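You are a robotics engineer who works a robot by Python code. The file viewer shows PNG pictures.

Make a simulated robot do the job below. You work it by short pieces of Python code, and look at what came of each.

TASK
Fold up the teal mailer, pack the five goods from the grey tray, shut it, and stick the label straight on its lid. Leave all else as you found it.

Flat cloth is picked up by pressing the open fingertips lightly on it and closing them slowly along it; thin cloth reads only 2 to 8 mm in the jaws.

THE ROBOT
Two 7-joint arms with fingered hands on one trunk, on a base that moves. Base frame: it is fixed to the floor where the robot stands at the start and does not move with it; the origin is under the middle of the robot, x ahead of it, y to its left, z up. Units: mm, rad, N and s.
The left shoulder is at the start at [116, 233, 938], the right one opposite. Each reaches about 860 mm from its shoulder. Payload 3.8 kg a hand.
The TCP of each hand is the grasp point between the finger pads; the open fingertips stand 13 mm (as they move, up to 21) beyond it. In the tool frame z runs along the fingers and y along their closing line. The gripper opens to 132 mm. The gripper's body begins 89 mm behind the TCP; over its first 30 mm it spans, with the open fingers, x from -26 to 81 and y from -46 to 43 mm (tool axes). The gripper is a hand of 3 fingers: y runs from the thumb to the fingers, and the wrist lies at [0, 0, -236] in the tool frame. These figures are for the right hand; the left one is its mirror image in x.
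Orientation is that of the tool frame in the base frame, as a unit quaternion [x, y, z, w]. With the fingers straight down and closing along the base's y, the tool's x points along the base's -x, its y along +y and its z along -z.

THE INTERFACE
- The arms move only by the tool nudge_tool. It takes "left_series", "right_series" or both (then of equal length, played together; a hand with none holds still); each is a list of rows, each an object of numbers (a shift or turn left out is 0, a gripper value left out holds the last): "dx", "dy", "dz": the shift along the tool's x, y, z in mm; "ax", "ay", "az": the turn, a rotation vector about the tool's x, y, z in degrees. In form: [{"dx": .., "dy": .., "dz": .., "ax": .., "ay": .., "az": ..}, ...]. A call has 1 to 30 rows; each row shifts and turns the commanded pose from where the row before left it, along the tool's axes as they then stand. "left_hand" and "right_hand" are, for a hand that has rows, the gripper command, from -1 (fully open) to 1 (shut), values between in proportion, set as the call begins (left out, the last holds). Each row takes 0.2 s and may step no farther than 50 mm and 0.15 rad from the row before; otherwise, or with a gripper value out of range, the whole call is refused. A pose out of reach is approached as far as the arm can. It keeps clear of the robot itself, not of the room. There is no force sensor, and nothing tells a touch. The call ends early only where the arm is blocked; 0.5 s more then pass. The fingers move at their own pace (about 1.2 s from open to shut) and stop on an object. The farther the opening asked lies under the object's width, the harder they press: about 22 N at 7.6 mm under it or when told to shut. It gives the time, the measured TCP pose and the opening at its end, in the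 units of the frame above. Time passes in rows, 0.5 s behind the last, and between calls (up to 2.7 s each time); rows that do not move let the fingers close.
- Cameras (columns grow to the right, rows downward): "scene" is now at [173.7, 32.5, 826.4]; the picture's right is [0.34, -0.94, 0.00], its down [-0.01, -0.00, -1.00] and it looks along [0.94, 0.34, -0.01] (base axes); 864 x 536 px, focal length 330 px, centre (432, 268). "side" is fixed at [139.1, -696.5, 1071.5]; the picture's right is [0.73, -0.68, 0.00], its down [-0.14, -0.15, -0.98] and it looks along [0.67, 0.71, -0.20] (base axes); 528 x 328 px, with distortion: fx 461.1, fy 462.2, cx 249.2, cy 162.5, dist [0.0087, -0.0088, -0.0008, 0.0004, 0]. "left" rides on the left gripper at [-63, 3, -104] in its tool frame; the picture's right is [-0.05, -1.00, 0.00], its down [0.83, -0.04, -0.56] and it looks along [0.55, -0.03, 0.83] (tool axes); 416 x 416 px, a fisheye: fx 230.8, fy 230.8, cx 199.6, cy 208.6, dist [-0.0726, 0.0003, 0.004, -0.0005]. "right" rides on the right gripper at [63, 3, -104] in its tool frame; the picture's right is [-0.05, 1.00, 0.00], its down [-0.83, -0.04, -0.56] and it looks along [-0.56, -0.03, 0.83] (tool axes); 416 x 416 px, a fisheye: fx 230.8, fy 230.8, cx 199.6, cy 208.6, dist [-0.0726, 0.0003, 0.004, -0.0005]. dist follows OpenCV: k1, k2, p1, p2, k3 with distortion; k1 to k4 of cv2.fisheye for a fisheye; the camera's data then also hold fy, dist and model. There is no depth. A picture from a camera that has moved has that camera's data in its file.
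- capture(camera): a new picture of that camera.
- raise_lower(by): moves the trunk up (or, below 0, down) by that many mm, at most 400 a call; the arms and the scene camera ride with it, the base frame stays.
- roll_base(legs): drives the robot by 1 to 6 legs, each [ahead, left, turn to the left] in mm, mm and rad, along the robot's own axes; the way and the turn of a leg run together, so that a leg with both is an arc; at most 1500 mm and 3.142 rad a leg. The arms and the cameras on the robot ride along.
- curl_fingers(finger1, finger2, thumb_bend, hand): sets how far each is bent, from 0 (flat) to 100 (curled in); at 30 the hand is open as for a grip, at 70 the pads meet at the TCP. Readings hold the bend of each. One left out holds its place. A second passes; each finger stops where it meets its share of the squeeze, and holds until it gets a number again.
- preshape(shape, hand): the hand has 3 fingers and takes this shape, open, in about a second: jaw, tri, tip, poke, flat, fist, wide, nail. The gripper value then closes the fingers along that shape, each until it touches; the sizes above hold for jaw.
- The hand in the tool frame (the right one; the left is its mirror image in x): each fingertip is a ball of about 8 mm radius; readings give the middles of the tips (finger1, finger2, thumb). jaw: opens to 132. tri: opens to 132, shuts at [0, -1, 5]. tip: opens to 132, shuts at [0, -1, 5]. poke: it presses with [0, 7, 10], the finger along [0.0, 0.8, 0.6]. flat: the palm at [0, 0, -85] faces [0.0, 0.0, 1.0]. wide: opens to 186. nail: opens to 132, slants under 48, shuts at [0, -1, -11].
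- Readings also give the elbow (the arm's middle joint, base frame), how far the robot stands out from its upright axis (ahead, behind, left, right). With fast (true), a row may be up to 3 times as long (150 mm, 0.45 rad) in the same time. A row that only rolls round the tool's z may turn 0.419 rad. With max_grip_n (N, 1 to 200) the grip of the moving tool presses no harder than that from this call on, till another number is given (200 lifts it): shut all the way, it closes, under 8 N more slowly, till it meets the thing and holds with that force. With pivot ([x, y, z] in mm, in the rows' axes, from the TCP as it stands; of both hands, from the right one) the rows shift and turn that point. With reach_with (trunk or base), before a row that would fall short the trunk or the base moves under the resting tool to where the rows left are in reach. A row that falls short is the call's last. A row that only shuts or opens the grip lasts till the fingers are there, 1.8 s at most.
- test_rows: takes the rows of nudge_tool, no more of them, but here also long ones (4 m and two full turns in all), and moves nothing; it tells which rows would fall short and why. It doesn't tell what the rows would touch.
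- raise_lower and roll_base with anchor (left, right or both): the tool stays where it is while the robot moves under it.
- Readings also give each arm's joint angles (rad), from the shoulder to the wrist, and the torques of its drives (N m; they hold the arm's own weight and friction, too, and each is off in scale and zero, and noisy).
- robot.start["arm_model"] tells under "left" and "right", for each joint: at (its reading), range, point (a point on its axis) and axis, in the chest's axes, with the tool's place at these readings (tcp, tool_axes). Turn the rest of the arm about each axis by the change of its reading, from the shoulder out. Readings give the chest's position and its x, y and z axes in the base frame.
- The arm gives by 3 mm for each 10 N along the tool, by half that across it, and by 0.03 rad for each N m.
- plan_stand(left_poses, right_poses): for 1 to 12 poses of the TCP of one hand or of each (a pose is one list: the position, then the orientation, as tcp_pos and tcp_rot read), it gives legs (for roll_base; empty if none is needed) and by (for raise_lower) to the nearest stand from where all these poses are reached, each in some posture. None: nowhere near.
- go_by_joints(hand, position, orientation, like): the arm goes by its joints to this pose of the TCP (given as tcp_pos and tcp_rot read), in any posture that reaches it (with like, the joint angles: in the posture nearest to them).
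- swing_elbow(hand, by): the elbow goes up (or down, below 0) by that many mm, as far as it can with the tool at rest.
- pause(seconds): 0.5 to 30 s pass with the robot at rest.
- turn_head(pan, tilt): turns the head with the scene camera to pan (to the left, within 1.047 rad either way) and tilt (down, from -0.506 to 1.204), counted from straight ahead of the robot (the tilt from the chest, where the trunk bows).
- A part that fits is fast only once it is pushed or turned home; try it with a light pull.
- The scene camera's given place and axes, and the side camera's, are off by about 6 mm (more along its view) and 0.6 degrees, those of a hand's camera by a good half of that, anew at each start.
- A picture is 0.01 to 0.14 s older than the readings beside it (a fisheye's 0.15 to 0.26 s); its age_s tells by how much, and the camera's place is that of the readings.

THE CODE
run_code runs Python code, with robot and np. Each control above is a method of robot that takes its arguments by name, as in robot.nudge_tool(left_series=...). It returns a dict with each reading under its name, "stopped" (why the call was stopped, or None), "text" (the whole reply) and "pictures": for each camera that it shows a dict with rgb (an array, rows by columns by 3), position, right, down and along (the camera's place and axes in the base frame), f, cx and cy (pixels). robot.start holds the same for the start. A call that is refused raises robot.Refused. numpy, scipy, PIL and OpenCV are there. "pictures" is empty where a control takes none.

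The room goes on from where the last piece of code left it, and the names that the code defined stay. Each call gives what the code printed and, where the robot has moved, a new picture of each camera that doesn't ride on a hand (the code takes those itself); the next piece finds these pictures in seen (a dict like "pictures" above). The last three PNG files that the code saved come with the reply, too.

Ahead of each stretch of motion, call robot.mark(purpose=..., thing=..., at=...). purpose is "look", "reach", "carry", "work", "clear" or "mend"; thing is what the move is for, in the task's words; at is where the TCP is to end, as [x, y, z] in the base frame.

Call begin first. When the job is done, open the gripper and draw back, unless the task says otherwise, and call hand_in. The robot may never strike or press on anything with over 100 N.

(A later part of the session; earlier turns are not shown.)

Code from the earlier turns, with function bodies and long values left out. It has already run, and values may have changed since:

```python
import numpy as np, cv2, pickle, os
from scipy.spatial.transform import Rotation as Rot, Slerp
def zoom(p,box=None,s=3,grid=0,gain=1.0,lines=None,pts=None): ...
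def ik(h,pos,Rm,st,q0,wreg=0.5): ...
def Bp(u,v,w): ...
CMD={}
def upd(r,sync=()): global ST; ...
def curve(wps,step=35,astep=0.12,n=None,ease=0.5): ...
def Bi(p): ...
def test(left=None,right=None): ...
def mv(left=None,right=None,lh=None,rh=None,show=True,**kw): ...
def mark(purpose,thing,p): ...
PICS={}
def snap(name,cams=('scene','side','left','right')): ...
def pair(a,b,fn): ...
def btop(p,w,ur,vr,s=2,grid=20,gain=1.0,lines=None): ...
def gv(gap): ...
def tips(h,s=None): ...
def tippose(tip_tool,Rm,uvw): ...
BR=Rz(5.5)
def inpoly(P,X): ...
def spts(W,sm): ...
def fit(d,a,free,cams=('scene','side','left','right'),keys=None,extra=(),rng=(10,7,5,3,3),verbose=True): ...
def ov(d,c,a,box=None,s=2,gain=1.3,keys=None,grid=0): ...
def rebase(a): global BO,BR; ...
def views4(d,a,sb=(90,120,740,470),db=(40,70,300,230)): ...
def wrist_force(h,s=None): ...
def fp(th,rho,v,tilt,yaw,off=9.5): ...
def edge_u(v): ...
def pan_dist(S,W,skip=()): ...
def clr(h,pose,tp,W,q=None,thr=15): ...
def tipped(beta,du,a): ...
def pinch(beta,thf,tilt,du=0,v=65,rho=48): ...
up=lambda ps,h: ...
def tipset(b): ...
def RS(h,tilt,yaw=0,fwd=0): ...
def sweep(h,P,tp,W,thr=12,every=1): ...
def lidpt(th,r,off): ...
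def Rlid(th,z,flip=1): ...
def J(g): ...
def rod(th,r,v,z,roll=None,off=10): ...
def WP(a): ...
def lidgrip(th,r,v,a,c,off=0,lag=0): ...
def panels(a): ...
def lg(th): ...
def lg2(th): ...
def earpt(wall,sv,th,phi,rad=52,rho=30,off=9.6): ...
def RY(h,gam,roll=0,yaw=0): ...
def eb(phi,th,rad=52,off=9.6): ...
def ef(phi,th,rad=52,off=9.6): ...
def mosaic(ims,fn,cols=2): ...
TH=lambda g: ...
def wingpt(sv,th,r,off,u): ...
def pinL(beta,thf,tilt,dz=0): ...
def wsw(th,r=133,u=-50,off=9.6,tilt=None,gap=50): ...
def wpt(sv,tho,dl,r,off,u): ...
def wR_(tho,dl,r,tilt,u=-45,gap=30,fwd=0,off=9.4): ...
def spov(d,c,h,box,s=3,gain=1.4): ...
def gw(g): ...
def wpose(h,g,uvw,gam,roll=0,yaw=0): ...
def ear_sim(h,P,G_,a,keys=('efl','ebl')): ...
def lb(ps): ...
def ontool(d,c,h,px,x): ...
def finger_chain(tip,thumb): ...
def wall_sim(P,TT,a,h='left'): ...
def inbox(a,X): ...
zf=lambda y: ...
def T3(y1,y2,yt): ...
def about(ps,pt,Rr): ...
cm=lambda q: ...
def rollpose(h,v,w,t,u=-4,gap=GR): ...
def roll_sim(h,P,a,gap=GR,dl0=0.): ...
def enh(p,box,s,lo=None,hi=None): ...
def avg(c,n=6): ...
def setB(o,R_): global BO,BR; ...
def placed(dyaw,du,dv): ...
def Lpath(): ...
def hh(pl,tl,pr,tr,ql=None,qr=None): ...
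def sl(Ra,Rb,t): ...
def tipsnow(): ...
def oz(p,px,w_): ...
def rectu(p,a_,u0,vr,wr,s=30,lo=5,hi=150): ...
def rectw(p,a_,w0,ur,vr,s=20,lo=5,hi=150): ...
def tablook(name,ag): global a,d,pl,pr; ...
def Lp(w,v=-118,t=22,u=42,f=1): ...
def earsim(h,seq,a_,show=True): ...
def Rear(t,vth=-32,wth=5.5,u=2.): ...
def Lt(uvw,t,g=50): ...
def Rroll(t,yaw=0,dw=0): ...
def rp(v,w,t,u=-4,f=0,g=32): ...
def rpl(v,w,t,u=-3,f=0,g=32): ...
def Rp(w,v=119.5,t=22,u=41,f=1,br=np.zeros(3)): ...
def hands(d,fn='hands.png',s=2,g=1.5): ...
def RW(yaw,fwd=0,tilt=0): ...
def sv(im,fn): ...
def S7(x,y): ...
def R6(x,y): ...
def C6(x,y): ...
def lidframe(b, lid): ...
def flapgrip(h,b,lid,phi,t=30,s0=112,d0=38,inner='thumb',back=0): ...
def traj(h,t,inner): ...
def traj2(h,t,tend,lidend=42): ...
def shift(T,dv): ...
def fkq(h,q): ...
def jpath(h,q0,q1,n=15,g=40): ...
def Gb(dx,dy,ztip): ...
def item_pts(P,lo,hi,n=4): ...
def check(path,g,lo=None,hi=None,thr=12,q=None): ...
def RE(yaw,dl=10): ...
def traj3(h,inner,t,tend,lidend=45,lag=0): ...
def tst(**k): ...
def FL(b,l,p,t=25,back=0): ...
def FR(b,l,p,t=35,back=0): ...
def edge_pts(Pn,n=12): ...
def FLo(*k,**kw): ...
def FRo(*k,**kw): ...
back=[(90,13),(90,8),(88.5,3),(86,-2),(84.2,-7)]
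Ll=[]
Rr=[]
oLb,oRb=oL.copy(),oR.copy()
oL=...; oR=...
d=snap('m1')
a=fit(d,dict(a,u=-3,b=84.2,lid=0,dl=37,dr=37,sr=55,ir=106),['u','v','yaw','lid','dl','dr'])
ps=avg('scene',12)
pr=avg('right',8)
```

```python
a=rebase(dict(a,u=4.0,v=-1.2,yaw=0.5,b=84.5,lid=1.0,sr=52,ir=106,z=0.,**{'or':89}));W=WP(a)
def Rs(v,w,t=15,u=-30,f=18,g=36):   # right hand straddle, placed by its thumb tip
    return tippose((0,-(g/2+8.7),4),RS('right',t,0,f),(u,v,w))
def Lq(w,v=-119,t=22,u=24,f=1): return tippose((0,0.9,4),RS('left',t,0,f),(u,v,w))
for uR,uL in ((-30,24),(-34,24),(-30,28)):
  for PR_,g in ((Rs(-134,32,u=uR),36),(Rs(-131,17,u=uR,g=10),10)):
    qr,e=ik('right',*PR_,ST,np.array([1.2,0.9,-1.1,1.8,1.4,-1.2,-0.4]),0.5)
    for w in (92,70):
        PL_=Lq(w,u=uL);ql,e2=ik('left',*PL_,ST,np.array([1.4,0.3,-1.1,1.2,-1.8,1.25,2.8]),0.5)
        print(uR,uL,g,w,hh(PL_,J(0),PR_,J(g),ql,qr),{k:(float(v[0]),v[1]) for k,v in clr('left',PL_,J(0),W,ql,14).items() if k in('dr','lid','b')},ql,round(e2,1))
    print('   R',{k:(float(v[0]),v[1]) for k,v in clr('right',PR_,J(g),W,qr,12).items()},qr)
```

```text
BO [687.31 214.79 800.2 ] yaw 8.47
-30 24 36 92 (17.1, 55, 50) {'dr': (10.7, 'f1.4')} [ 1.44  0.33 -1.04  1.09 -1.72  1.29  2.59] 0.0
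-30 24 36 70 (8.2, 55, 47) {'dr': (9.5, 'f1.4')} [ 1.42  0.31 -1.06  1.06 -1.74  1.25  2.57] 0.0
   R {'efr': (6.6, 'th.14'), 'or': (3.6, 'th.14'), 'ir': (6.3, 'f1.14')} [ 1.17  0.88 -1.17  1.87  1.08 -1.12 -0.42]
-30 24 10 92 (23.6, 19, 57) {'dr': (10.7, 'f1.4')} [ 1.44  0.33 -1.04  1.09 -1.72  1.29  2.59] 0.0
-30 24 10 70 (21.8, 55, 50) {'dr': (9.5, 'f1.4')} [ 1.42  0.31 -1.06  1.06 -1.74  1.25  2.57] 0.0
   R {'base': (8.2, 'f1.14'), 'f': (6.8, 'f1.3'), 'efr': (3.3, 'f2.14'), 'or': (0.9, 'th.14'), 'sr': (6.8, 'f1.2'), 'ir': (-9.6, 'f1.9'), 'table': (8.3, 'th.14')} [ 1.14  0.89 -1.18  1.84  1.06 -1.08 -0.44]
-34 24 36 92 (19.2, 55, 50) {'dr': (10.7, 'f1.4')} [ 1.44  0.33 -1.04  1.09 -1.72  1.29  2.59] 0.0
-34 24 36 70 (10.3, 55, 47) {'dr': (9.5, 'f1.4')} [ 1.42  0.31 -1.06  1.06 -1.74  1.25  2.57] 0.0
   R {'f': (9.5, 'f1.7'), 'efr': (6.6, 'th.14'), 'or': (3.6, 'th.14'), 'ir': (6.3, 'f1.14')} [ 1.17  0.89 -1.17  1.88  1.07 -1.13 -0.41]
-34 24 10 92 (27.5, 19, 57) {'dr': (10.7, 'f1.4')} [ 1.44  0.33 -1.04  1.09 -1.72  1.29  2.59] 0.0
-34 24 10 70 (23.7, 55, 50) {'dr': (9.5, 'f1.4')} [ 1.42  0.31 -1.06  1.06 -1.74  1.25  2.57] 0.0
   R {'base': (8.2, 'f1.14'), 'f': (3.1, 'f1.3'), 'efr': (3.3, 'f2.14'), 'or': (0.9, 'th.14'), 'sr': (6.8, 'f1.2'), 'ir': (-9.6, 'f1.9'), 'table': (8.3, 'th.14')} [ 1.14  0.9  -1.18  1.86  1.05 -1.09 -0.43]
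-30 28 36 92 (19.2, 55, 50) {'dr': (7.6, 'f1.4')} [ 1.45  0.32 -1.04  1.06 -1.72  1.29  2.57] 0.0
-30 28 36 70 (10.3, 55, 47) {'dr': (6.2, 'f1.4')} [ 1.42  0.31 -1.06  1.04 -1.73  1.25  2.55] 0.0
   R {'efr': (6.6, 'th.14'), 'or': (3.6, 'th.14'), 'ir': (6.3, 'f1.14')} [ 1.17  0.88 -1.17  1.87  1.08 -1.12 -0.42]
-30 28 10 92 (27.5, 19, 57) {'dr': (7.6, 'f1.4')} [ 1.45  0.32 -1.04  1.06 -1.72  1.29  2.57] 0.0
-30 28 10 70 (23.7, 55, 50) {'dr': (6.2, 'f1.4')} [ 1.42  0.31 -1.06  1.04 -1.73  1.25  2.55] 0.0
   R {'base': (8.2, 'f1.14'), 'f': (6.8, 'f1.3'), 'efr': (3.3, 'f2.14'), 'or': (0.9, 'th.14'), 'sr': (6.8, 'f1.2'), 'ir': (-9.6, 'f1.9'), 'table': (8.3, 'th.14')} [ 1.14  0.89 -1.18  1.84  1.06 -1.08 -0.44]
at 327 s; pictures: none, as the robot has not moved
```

```python
def bk(P,x): return (P[0]-x*P[1][:,2],P[1])
L0,R0=CMD['left'],CMD['right']
L1,R1=bk(L0,42),bk(R0,42)
Lt=Lq(96,-119.5,25,20);Rt=Rs(-135,33,15,-32,18,38)
Ll=[L0]+curve([L0,L1,(Bp(-5,110,225),sl(L1[1],Lt[1],0.3)),(Bp(0,-20,185),sl(L1[1],Lt[1],0.75)),(Lt[0]+BR@np.array([-3,12,32.]),Lt[1]),Lt],n=23)
Rr=[R0]+curve([R0,R1,(Bp(-5,-165,215),sl(R1[1],Rt[1],0.3)),(Bp(-48,-135,150),sl(R1[1],Rt[1],0.8)),(Rt[0]+BR@np.array([-10,-3,58.]),Rt[1]),Rt],n=23)
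def both(Ll,Rr,gl,gr,W_,thr=12,every=1):
    ql=np.array(ST['left_joint angles']);qr=np.array(ST['right_joint angles'])
    for i,(A_,B_) in enumerate(zip(Ll,Rr)):
        ql,e=ik('left',*A_,ST,ql,0.5);qr,e2=ik('right',*B_,ST,qr,0.5)
        g1=gl(i) if callable(gl) else gl;g2=gr(i) if callable(gr) else gr
        f=lambda c:{k:(float(v[0]),v[1]) for k,v in c.items()}
        if i%every==0 or i==len(Ll)-1: print(i,Bi(A_[0]).round(0),f(clr('left',A_,J(g1),W_,ql,thr)),ql[4:],round(e,1),'|',Bi(B_[0]).round(0),f(clr('right',B_,J(g2),W_,qr,thr)),qr[4:],round(e2,1),'hh',hh(A_,J(g1),B_,J(g2),ql,qr)[0])
both(Ll,Rr,lambda i:26 if i<8 else 5,38,W)
test(left=Ll,right=Rr)
print(max(np.degrees(Rot.from_matrix(Rr[i+1][1]@Rr[i][1].T).magnitude()) for i in range(len(Rr)-1)))
```

```text
0 [ 65. 141. 185.] {'dl': (10.6, 'th.14')} [-1.7   1.51  1.45] 0.0 | [  64. -141.  187.] {} [ 1.36 -1.43  1.37] 0.0 hh 223.1
1 [ 65. 147. 197.] {'dl': (10.3, 'f2.14')} [-1.68  1.53  1.45] 0.0 | [  59. -152.  208.] {} [ 1.39 -1.47  1.38] 0.0 hh 238.9
2 [ 63. 152. 211.] {'dl': (10.1, 'f2.14')} [-1.66  1.55  1.45] 0.0 | [  53. -161.  222.] {} [ 1.41 -1.5   1.39] 0.0 hh 252.2
3 [ 60. 155. 222.] {} [-1.65  1.57  1.46] 0.0 | [  46. -163.  222.] {} [ 1.42 -1.5   1.31] 0.0 hh 260.5
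4 [ 54. 155. 224.] {} [-1.64  1.58  1.5 ] 0.0 | [  37. -165.  222.] {} [ 1.43 -1.51  1.23] 0.0 hh 265.0
5 [ 41. 150. 225.] {'dl': (11.0, 'th.14')} [-1.63  1.58  1.6 ] 0.0 | [  27. -166.  221.] {} [ 1.44 -1.52  1.14] 0.0 hh 263.3
6 [ 23. 140. 225.] {} [-1.62  1.59  1.72] 0.0 | [  15. -166.  219.] {} [ 1.45 -1.53  1.05] 0.0 hh 250.9
7 [  5. 126. 225.] {} [-1.61  1.59  1.85] 0.0 | [   4. -166.  217.] {} [ 1.45 -1.54  0.95] 0.0 hh 231.3
8 [ -5. 111. 225.] {} [-1.61  1.6   1.96] 0.0 | [  -5. -165.  215.] {} [ 1.45 -1.54  0.85] 0.0 hh 213.2
9 [ -7.  94. 224.] {} [-1.62  1.6   2.05] 0.0 | [ -12. -163.  212.] {} [ 1.45 -1.54  0.73] 0.0 hh 192.4
10 [ -7.  74. 220.] {} [-1.64  1.59  2.14] 0.0 | [ -20. -161.  207.] {} [ 1.44 -1.54  0.62] 0.0 hh 171.3
11 [ -6.  53. 213.] {} [-1.66  1.58  2.23] 0.0 | [ -27. -158.  200.] {} [ 1.42 -1.54  0.51] 0.0 hh 148.9
12 [ -5.  31. 206.] {} [-1.68  1.57  2.3 ] 0.0 | [ -34. -154.  192.] {} [ 1.4  -1.53  0.4 ] 0.0 hh 116.1
13 [ -3.   9. 197.] {} [-1.7   1.55  2.38] 0.0 | [ -40. -149.  183.] {} [ 1.37 -1.52  0.29] 0.0 hh 85.2
14 [ -1. -12. 189.] {} [-1.72  1.54  2.44] 0.0 | [ -44. -145.  173.] {} [ 1.34 -1.51  0.18] 0.0 hh 60.7
15 [  1. -30. 180.] {} [-1.74  1.52  2.49] 0.0 | [ -47. -140.  163.] {} [ 1.31 -1.49  0.07] 0.0 hh 37.1
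16 [  5. -50. 172.] {} [-1.76  1.5   2.53] 0.0 | [ -48. -136.  153.] {} [ 1.28 -1.47 -0.04] 0.0 hh 20.2
17 [  8. -68. 162.] {} [-1.78  1.47  2.56] 0.0 | [ -48. -131.  143.] {} [ 1.24 -1.45 -0.15] 0.0 hh 7.5
18 [ 12. -83. 152.] {} [-1.79  1.45  2.58] 0.0 | [ -47. -125.  133.] {} [ 1.2  -1.43 -0.25] 0.0 hh 13.8
19 [ 15. -96. 142.] {} [-1.8   1.43  2.6 ] 0.0 | [ -46. -118.  121.] {} [ 1.16 -1.41 -0.34] 0.0 hh 23.3
20 [  17. -105.  132.] {} [-1.81  1.41  2.61] 0.0 | [ -46. -113.  107.] {} [ 1.12 -1.38 -0.42] 0.0 hh 24.4
21 [  18. -110.  121.] {} [-1.82  1.39  2.6 ] 0.0 | [ -44. -111.   89.] {'efr': (10.5, 'th.14'), 'or': (5.9, 'th.14'), 'sr': (5.9, 'th.14'), 'ir': (10.5, 'th.14')} [ 1.08 -1.35 -0.46] 0.0 hh 19.9
22 [  19. -114.  109.] {} [-1.83  1.37  2.59] 0.0 | [ -40. -110.   66.] {'efr': (8.1, 'th.14'), 'or': (4.7, 'th.14')} [ 1.04 -1.31 -0.48] 0.0 hh 18.8
23 [  20. -117.   99.] {'or': (10.2, 'th.14'), 'sr': (3.9, 'th.14'), 'ir': (3.9, 'th.14')} [-1.84  1.35  2.57] 0.0 | [ -35. -109.   43.] {'f': (11.5, 'f1.7'), 'efr': (7.6, 'th.14'), 'or': (4.6, 'th.14'), 'ir': (7.8, 'f1.14')} [ 1.01 -1.27 -0.5 ] 0.0 hh 20.0
every row is in reach
left fingertips at the last pose, as now bent (base frame): [[715.0, 94.0, 898.0], [739.0, 96.0, 899.0], [725.0, 109.0, 892.0]]
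right fingertips at the last pose, as now bent (base frame): [[657.0, 111.0, 838.0], [679.0, 114.0, 846.0], [671.0, 99.0, 839.0]]
8.339600774469526
at 327 s; pictures: scene, side
```

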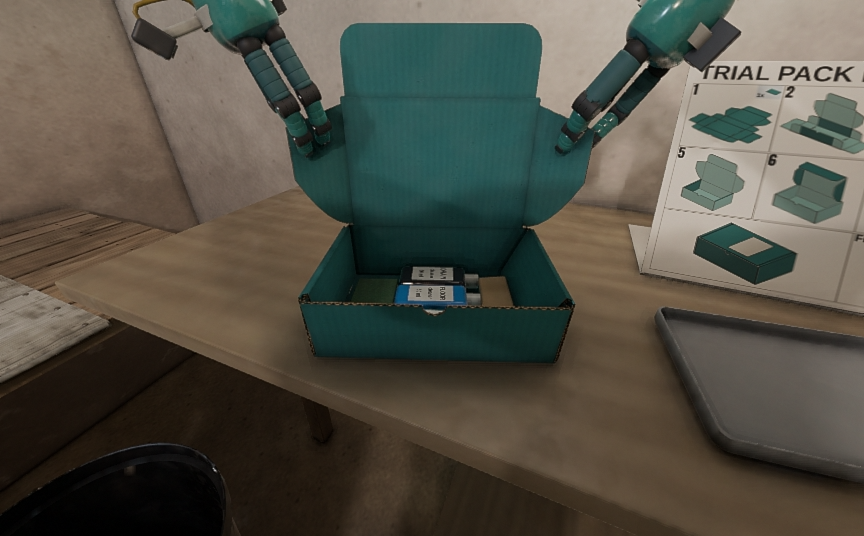

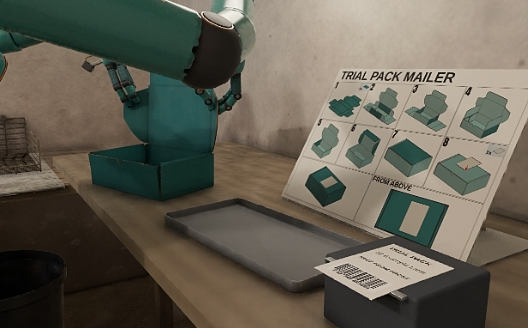

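```python
Rt=Rs(-136.5,33,15,-32,18,40)
Ll=[L0]+curve([L0,L1,(Bp(-5,110,228),sl(L1[1],Lt[1],0.3)),(Bp(3,-15,180),sl(L1[1],Lt[1],0.75)),(Lt[0]+BR@np.array([-1,12,30.]),Lt[1]),Lt],n=26)
Rr=[R0]+curve([R0,R1,(Bp(-5,-165,215),sl(R1[1],Rt[1],0.3)),(Bp(-48,-137,150),sl(R1[1],Rt[1],0.8)),(Rt[0]+BR@np.array([-10,-3,58.]),Rt[1]),Rt],n=23);Rr+=[Rt]*3
both(Ll[12:],Rr[12:],5,40,W,thr=8,every=2)
mark('mend','right inner wall of the mailer: reach for it',Rt[0])
r=mv(left=Ll[:5],right=Rr[:5],lh=gw(26),rh=gv(30),max_grip_n=200,show=False)
r=mv(left=Ll[5:],right=Rr[5:],lh=1,rh=gv(40))
d=snap('m2');hands(d)
a=fit(d,a,['u','v','yaw','b','f','dr','dl','lid'])
pl=avg('left',10);pr=avg('right',10)
im,raw=rectw(pl,a,2.5,(-20,75),(-124,-70),s=10,hi=120)
pair(im,rectu(pr,a,-72.5,(-134,-106),(62,90),s=30),'a.png')
```

```text
0 [ -6.  63. 216.] {} [-1.65  1.59  2.19] 0.0 | [ -34. -154.  192.] {} [ 1.41 -1.52  0.4 ] 0.0 hh 150.3
2 [ -2.  26. 200.] {} [-1.69  1.56  2.32] 0.0 | [ -44. -146.  173.] {} [ 1.35 -1.49  0.18] 0.0 hh 96.5
4 [  2. -11. 182.] {} [-1.73  1.53  2.44] 0.0 | [ -48. -138.  153.] {} [ 1.29 -1.46 -0.04] 0.0 hh 56.2
6 [  8. -45. 167.] {} [-1.76  1.49  2.51] 0.0 | [ -47. -126.  133.] {} [ 1.21 -1.42 -0.25] 0.0 hh 22.3
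8 [ 14. -76. 152.] {} [-1.79  1.46  2.56] 0.0 | [ -46. -114.  107.] {} [ 1.13 -1.37 -0.42] 0.0 hh 27.5
10 [ 18. -99. 136.] {} [-1.81  1.42  2.59] 0.0 | [ -40. -110.   66.] {'or': (6.1, 'th.14')} [ 1.05 -1.3  -0.47] 0.0 hh 27.1
12 [  20. -111.  118.] {} [-1.83  1.38  2.59] 0.0 | [ -35. -110.   44.] {'or': (6.1, 'th.14')} [ 1.02 -1.26 -0.49] 0.0 hh 23.1
14 [  20. -117.   99.] {'sr': (3.9, 'th.14'), 'ir': (3.9, 'th.14')} [-1.85  1.35  2.57] 0.0 | [ -35. -110.   44.] {'or': (6.1, 'th.14')} [ 1.02 -1.26 -0.49] 0.0 hh 20.3
t 334.4 stopped: None chest [169.1, 142.1, 1177.4]
left box [  21.6 -115.8   99.5] err [1.6 1.2 0.3] fkerr [2.2 0.8 0.5] rot [-0.2 -0.   0.1] F [ 0.8 -0.2 -0.4] gap 0.0 wide [73.0, 73.0, 73.0]
   tips [[9.7, -118.0, 96.6], [33.8, -116.7, 95.6], [21.6, -114.1, 96.6]] tool [[-11.9, 0.8, 3.4], [12.2, -0.9, 4.1], [0.0, -2.8, 1.9]] q [1.356, 0.321, -0.899, 1.143, -1.824, 1.333, 2.567]
right box [ -33.9 -108.5   44.7] err [1.6 1.3 1. ] fkerr [1.5 1.  0.7] rot [ 0.1  0.  -0.1] F [-1.2 -1.1  0.3] gap 39.3 jaw [58.0, 58.0, 58.0]
   tips [[-46.3, -79.8, 43.7], [-23.4, -79.8, 51.3], [-30.0, -134.7, 33.6]] tool [[12.2, 28.4, 4.7], [-11.9, 28.5, 4.5], [-0.3, -28.4, 4.5]] q [1.018, 0.805, -0.949, 1.868, 1.004, -1.278, -0.51]
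fit {'u': (1.2, 0.5), 'v': (-0.1, 0.1), 'yaw': (-0.4, 0.1), 'b': (84.3, 0.6), 'f': (84.6, 0.4), 'dr': (43.4, 0.9), 'dl': (41.7, 1.1), 'lid': (2.8, 1.0)} {'scene': 118, 'side': 83, 'left': 10, 'right': 69} med 0.6
at 334 s; pictures: scene, side, hands.png, a.png
```

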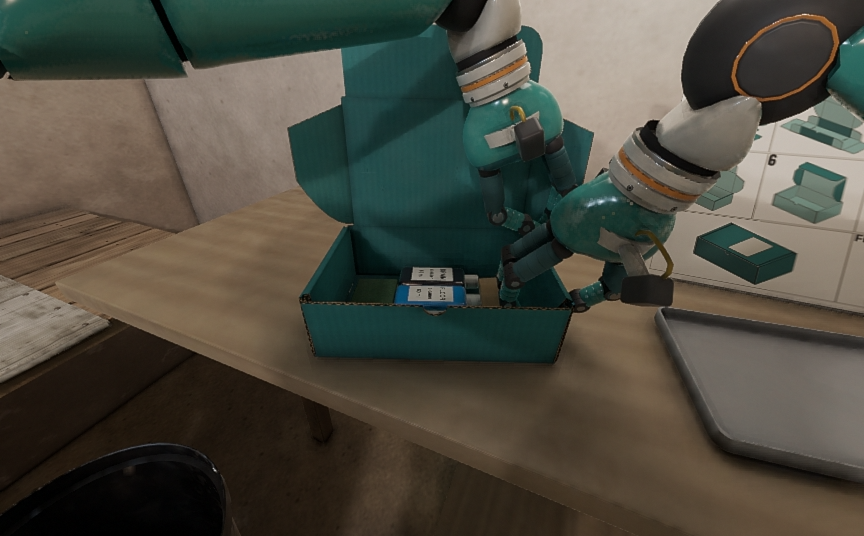

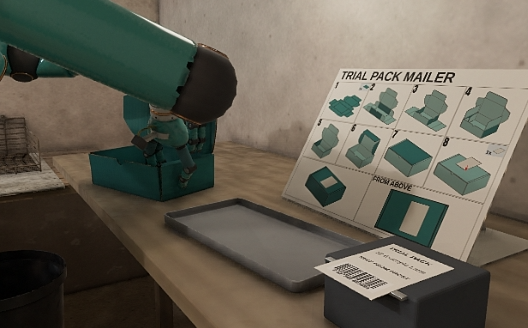

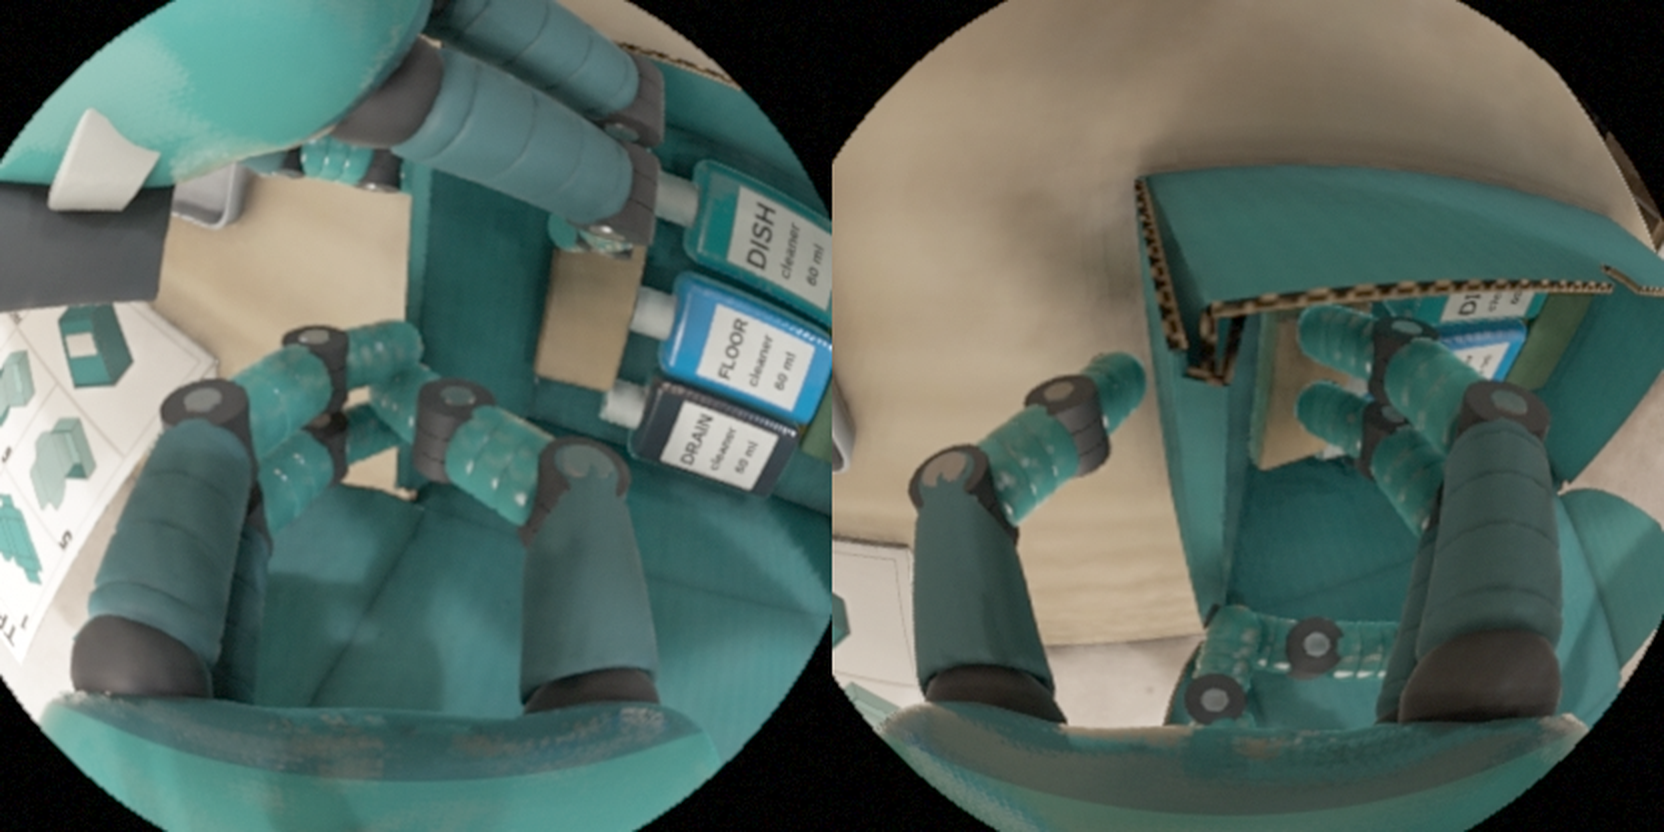

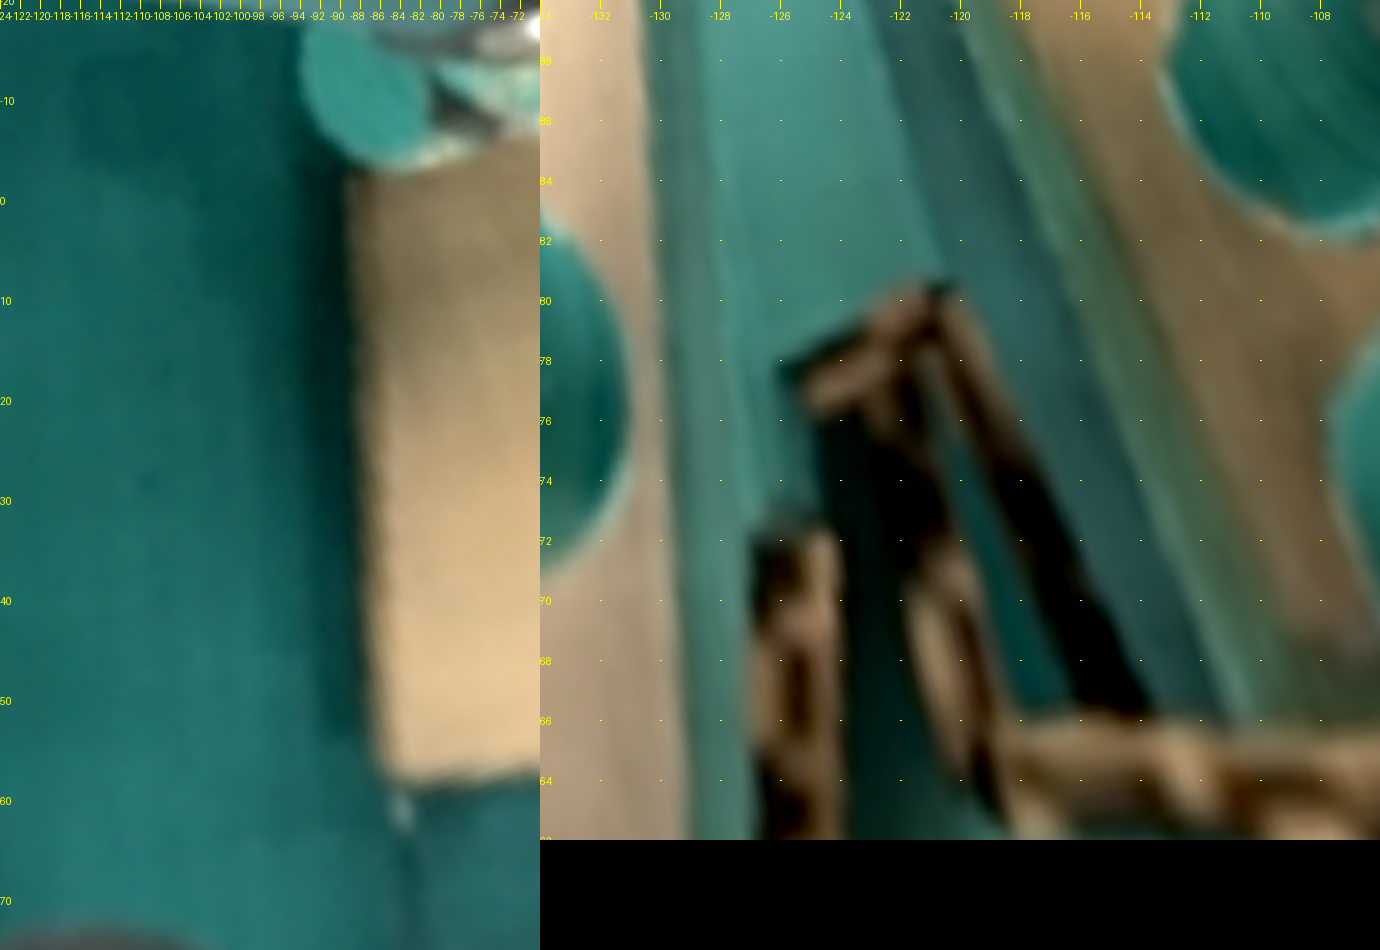

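```python
pair(btop(pl,78,(-30,80),(-140,-100),s=9,grid=5,gain=1.6),btop(pr,78,(-80,80),(-140,-100),s=6,grid=5,gain=1.6),'a.png')
print(tipsnow())
```

```text
{'left': array([[-10.7,  -0. ,   3.6],
       [ 13.7,  -0.6,   3.8],
       [  1.1,  -3.6,   1. ]]), 'right': array([[ 10.8,  29.6,   5.3],
       [-12.4,  29.3,   5.4],
       [ -0.6, -27.7,   3.6]])}
at 334 s; pictures: scene, side, a.png
```

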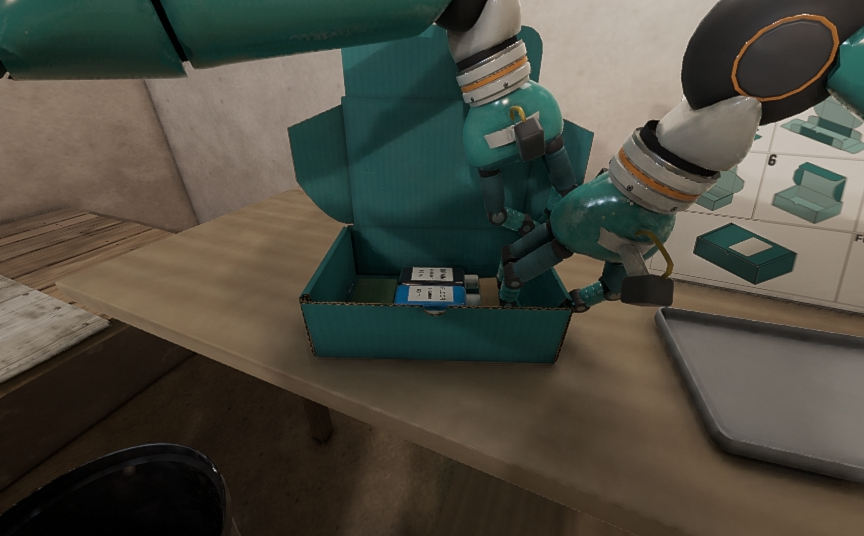

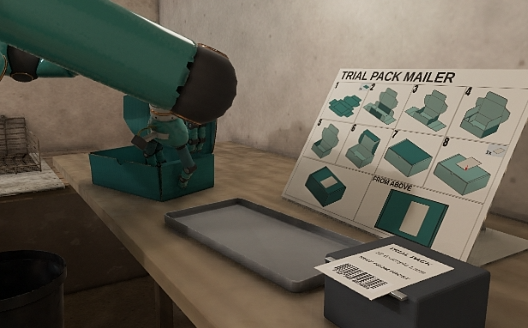

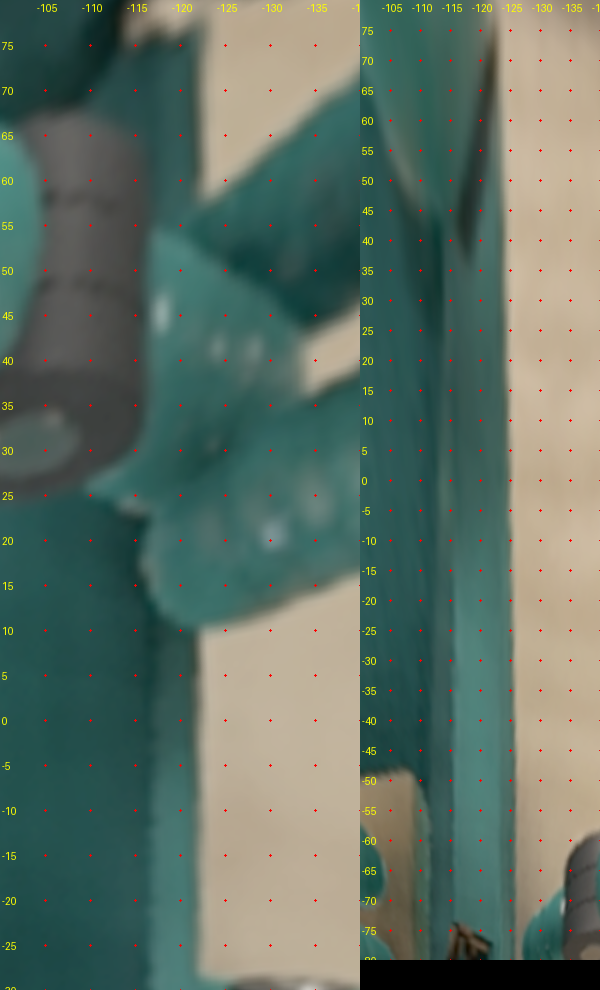

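```python
bL=BR@np.array([1.6,1.0,0.3])
def Lm(w,v): p_,R_=Lq(w,v,25,20);return (p_-bL,R_)
seq=[(92,-119.5),(88,-119.5),(85,-119),(82,-117.8),(79,-116.3),(76,-114.8)]
mark('mend','top of the right inner wall: press its fold down',Lm(*seq[-1])[0])
r=mv(left=[Lm(*s_) for s_ in seq])
def look(name):
    global d,pl,pr
    d=snap(name);pl=avg('left',8);pr=avg('right',8)
    im,raw=rectw(pl,a,2.5,(0,75),(-124,-70),s=10,hi=120)
    pair(im,rectu(pr,a,-72.5,(-134,-106),(62,90),s=30),'a.png')
look('m3');hands(d)
```

```text
t 336.1 stopped: None chest [168.4, 143.3, 1178.7]
left box [  18.9 -114.6   88.4] err [ 0.6 -1.3  9.5] fkerr [ 2.6 -0.6  9.9] rot [-0.8 -0.1 -0.1] F [ 0.4 -0.5 15.9] gap 0.0 wide [72.0, 72.0, 74.0]
   tips [[7.5, -119.6, 84.8], [30.8, -120.5, 85.3], [18.8, -114.4, 87.8]] tool [[-11.5, 3.0, 5.2], [11.8, 3.8, 5.5], [-0.1, -0.5, 0.4]] q [1.33, 0.321, -0.904, 1.143, -1.829, 1.307, 2.553]
right box [ -36.2 -108.8   44.1] err [-0.7  1.   0.4] fkerr [ 0.6  2.  -0.2] rot [ 0.   0.  -0.1] F [-0.7 -0.7 -0.4] gap 39.3 jaw [58.0, 58.0, 58.0]
   tips [[-48.7, -80.2, 43.0], [-25.8, -80.2, 50.7], [-32.4, -135.1, 33.1]] tool [[12.2, 28.4, 4.7], [-11.9, 28.5, 4.5], [-0.3, -28.4, 4.5]] q [1.014, 0.803, -0.951, 1.864, 1.004, -1.276, -0.511]
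at 336 s; pictures: scene, side, a.png, hands.png
```

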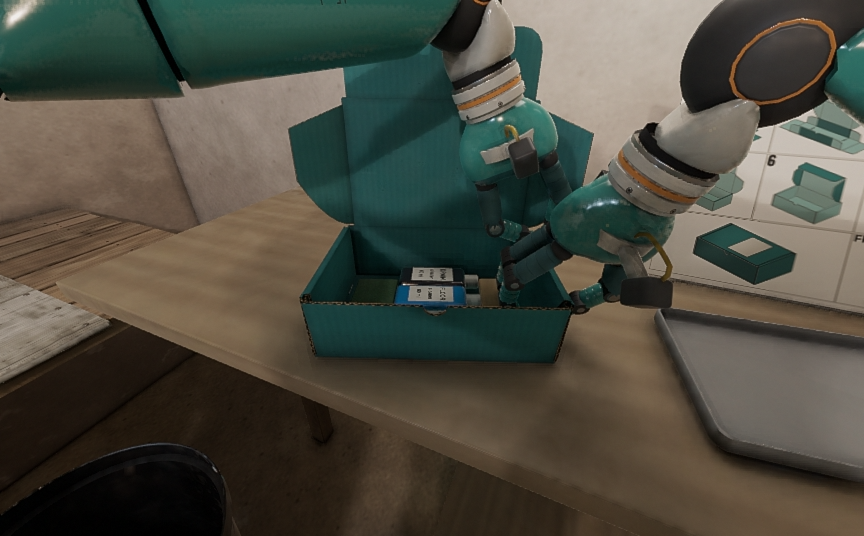

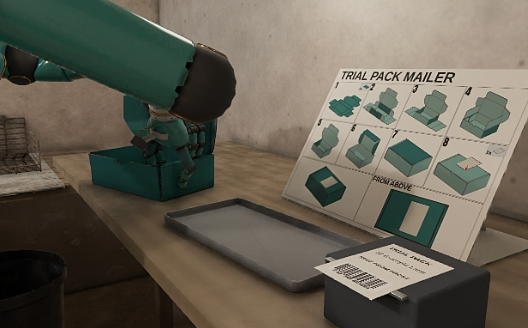

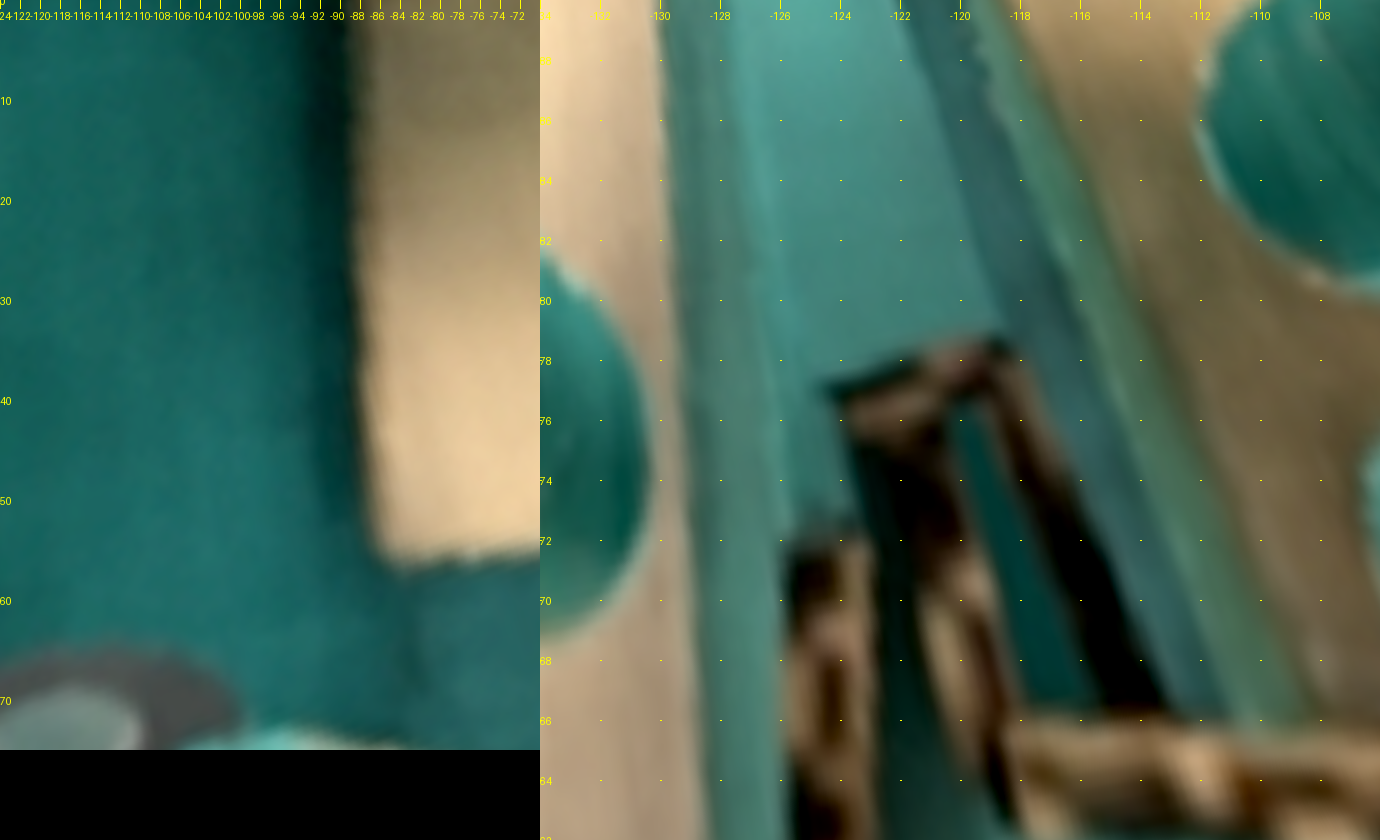

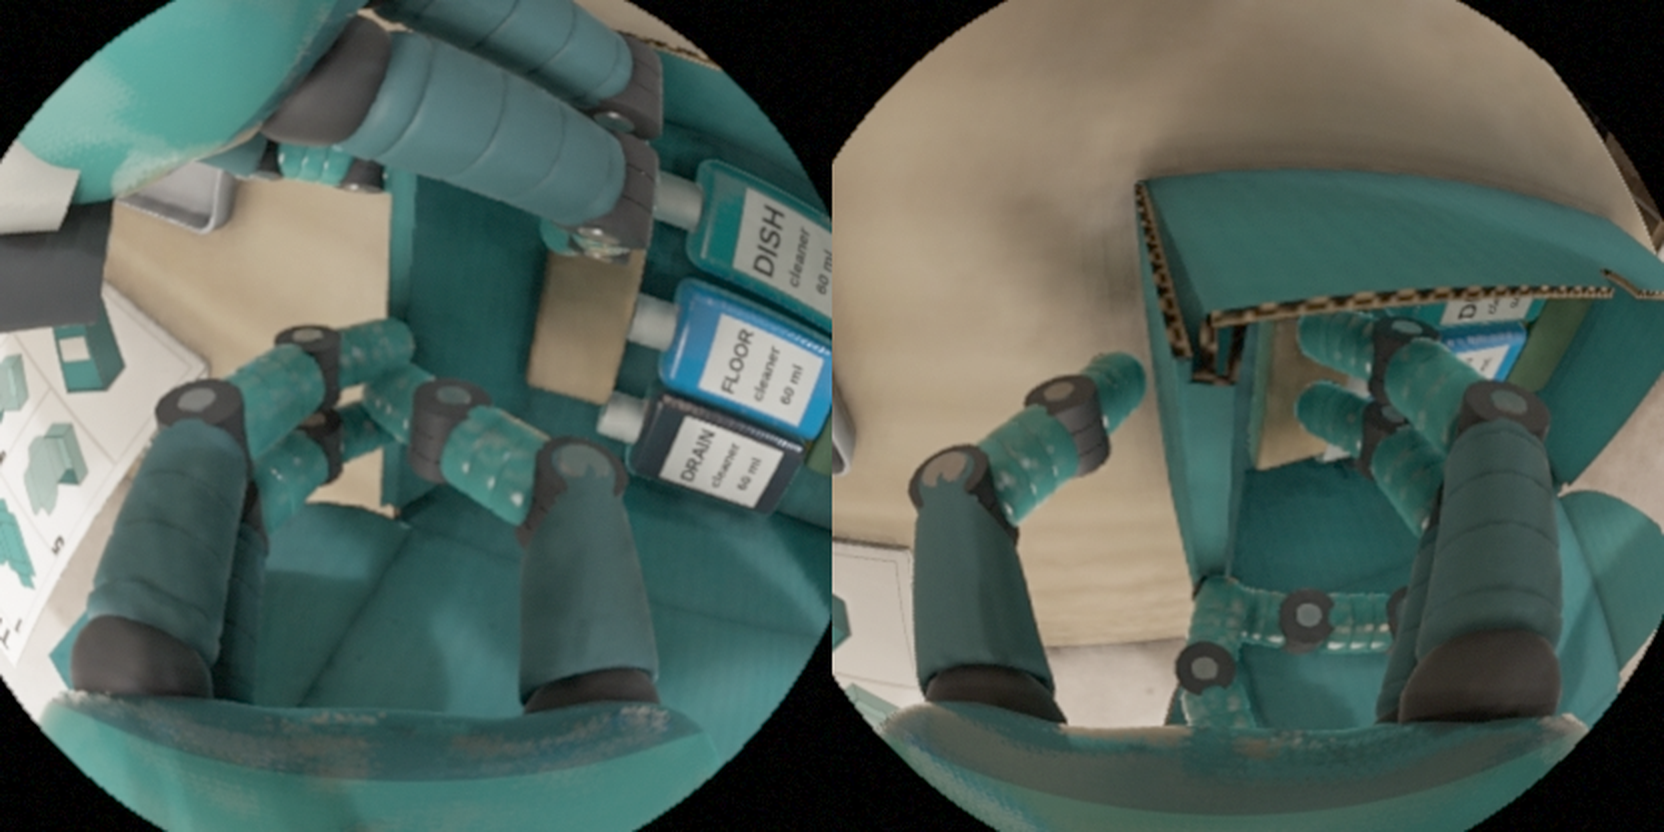

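```python
seq=[(73,-112.6),(70,-110.5),(67,-108.5)]
r=mv(left=[Lm(*s_) for s_ in seq])
look('m4');hands(d)
```

```text
t 337.3 stopped: None chest [168.0, 143.0, 1178.7]
left box [  20.4 -111.1   85.1] err [ 2.  -4.1 15.2] fkerr [ 2.  -3.4 15.6] rot [-1.8 -0.3 -0.2] F [ 1.2 -4.1 26.2] gap 0.0 wide [71.0, 71.0, 75.0]
   tips [[8.6, -117.8, 82.6], [32.3, -118.3, 82.4], [20.3, -111.4, 87.2]] tool [[-11.8, 5.0, 5.0], [11.9, 5.1, 5.9], [0.0, 1.2, -1.7]] q [1.314, 0.333, -0.901, 1.157, -1.826, 1.297, 2.545]
right box [ -36.5 -109.2   44.2] err [-1.   0.6  0.5] fkerr [0.4 1.7 0. ] rot [ 0.1  0.  -0.1] F [-1.5 -1.2  0.6] gap 39.3 jaw [58.0, 58.0, 58.0]
   tips [[-48.9, -80.5, 43.2], [-26.1, -80.5, 50.8], [-32.6, -135.5, 33.1]] tool [[12.2, 28.4, 4.7], [-11.9, 28.5, 4.5], [-0.3, -28.4, 4.5]] q [1.014, 0.803, -0.951, 1.864, 1.004, -1.276, -0.511]
at 337 s; pictures: scene, side, a.png, hands.png
```

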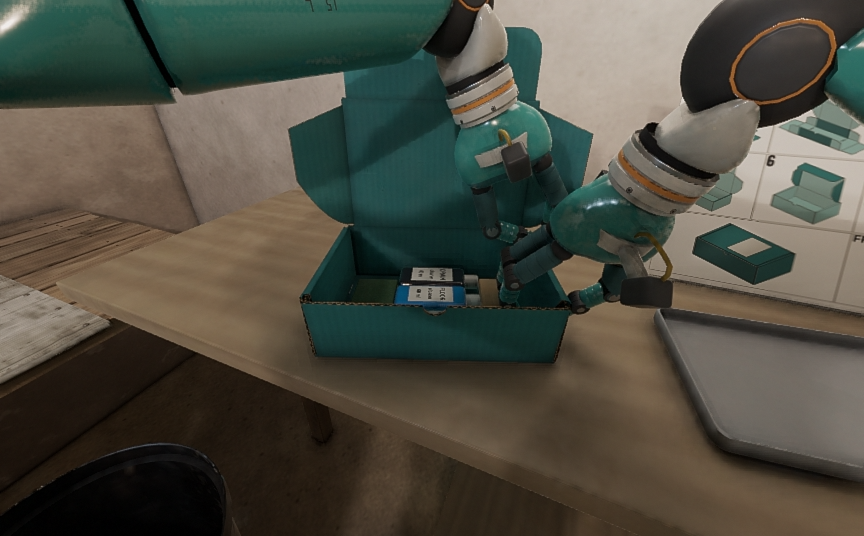

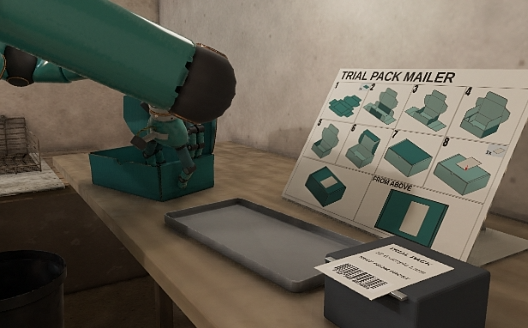

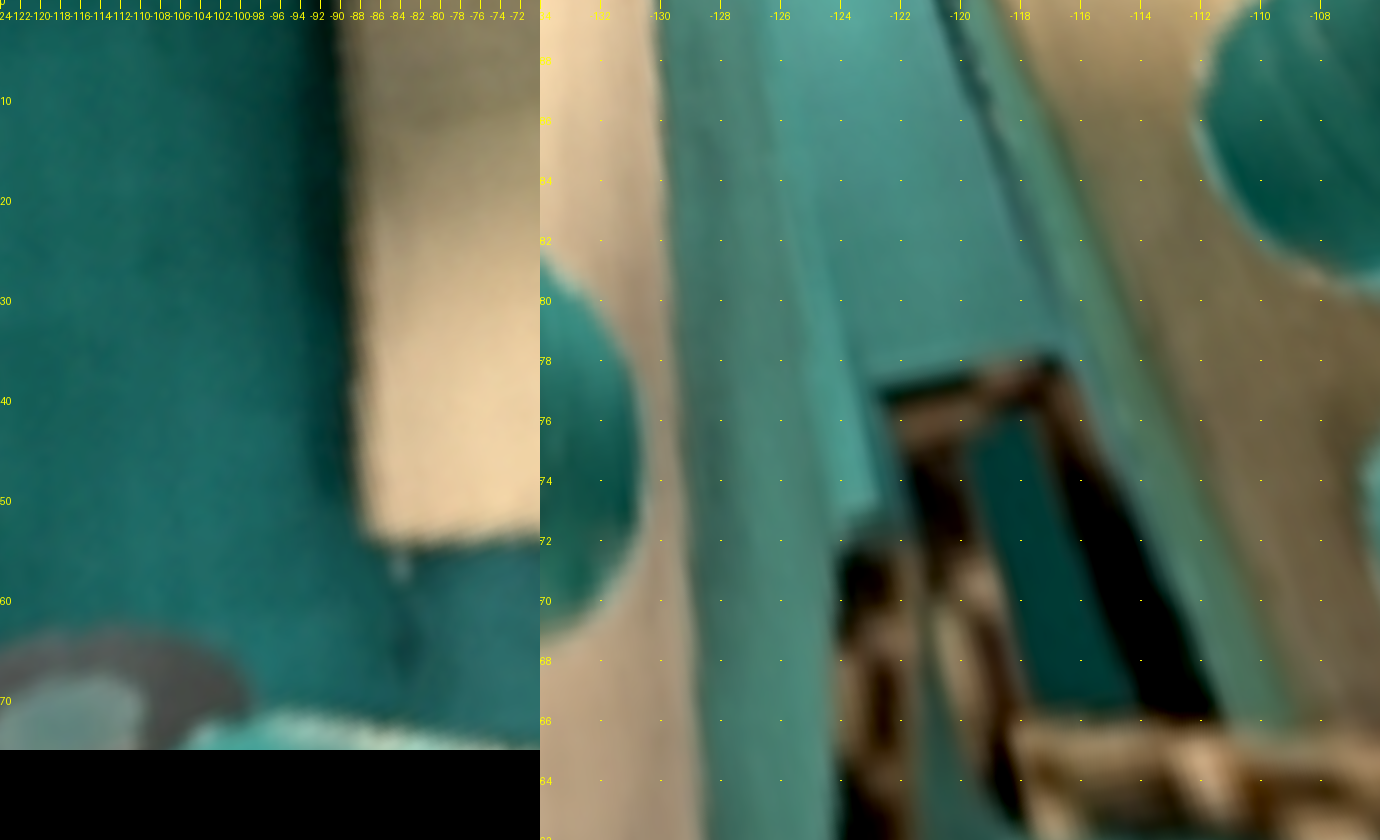

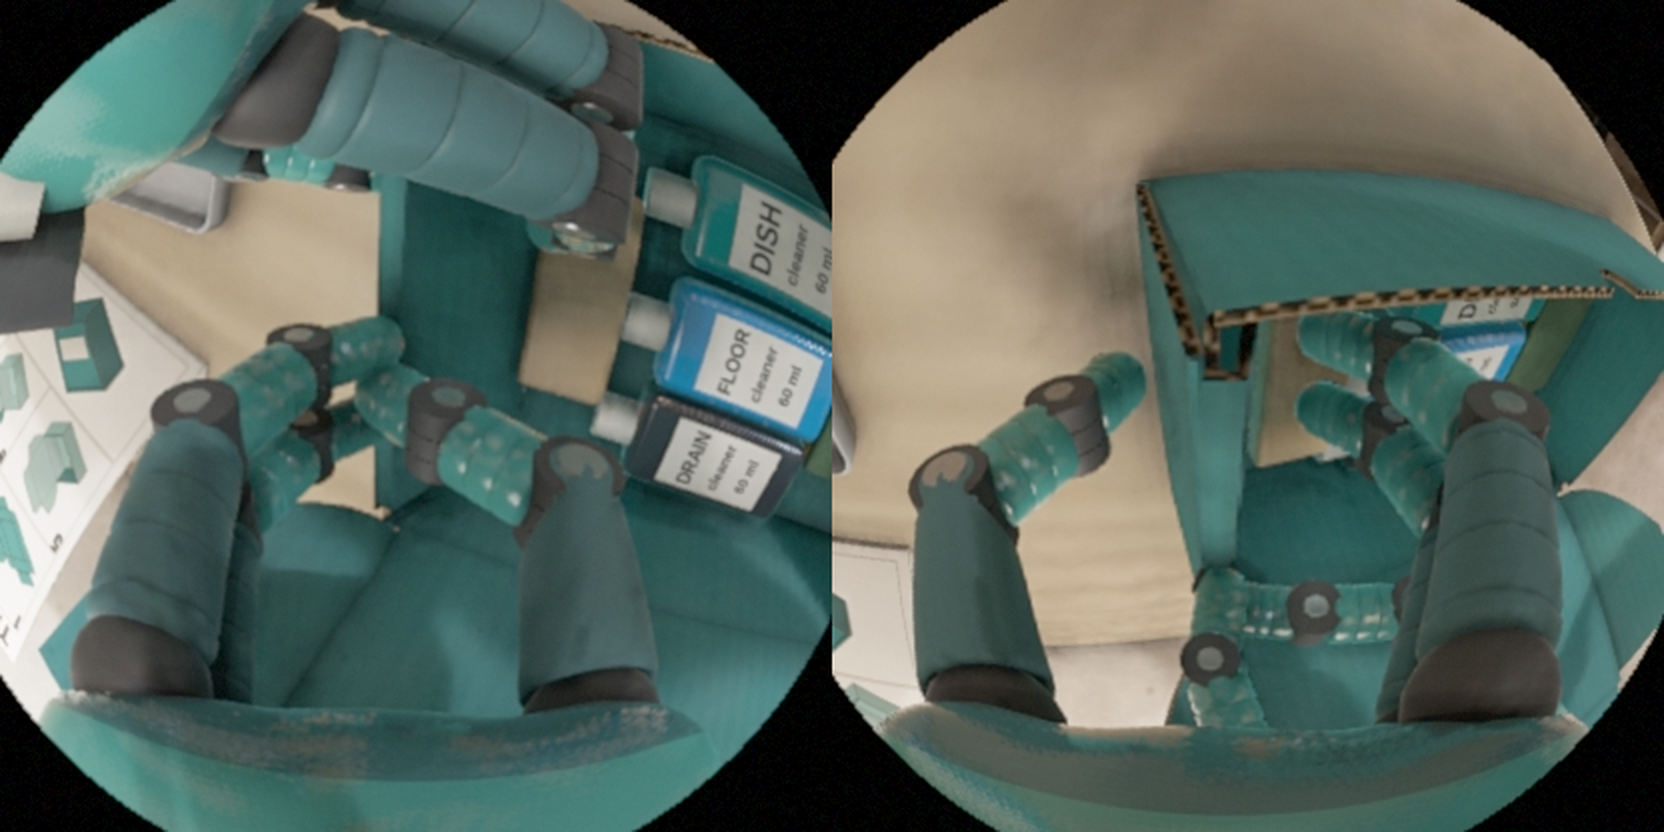

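```python
d=snap('m5');pl=avg('left',8);pr=avg('right',8)
pair(btop(pl,77,(-30,80),(-135,-100),s=9,grid=5,gain=1.6),rectu(pr,a,9,(-140,-95),(65,105),s=22,lo=5,hi=160),'a.png')
print([Bi(x).round(1).tolist() for x in tips('left')],tipsnow())
print(Bi(np.array(pl['position'])).round(0),Bi(np.array(pr['position'])).round(0))
```

```text
[[8.6, -117.8, 82.6], [32.3, -118.3, 82.4], [20.3, -111.4, 87.2]] {'left': array([[-11.3,   4.7,   4.3],
       [ 13.1,   4.1,   4.5],
       [  0.9,   0.6,  -1.8]]), 'right': array([[ 10.8,  29.6,   5.3],
       [-12.4,  29.3,   5.4],
       [ -0.6, -27.7,   3.6]])}
[-46. -64. 178.] [-123. -128.  120.]
at 337 s; pictures: scene, side, a.png
```

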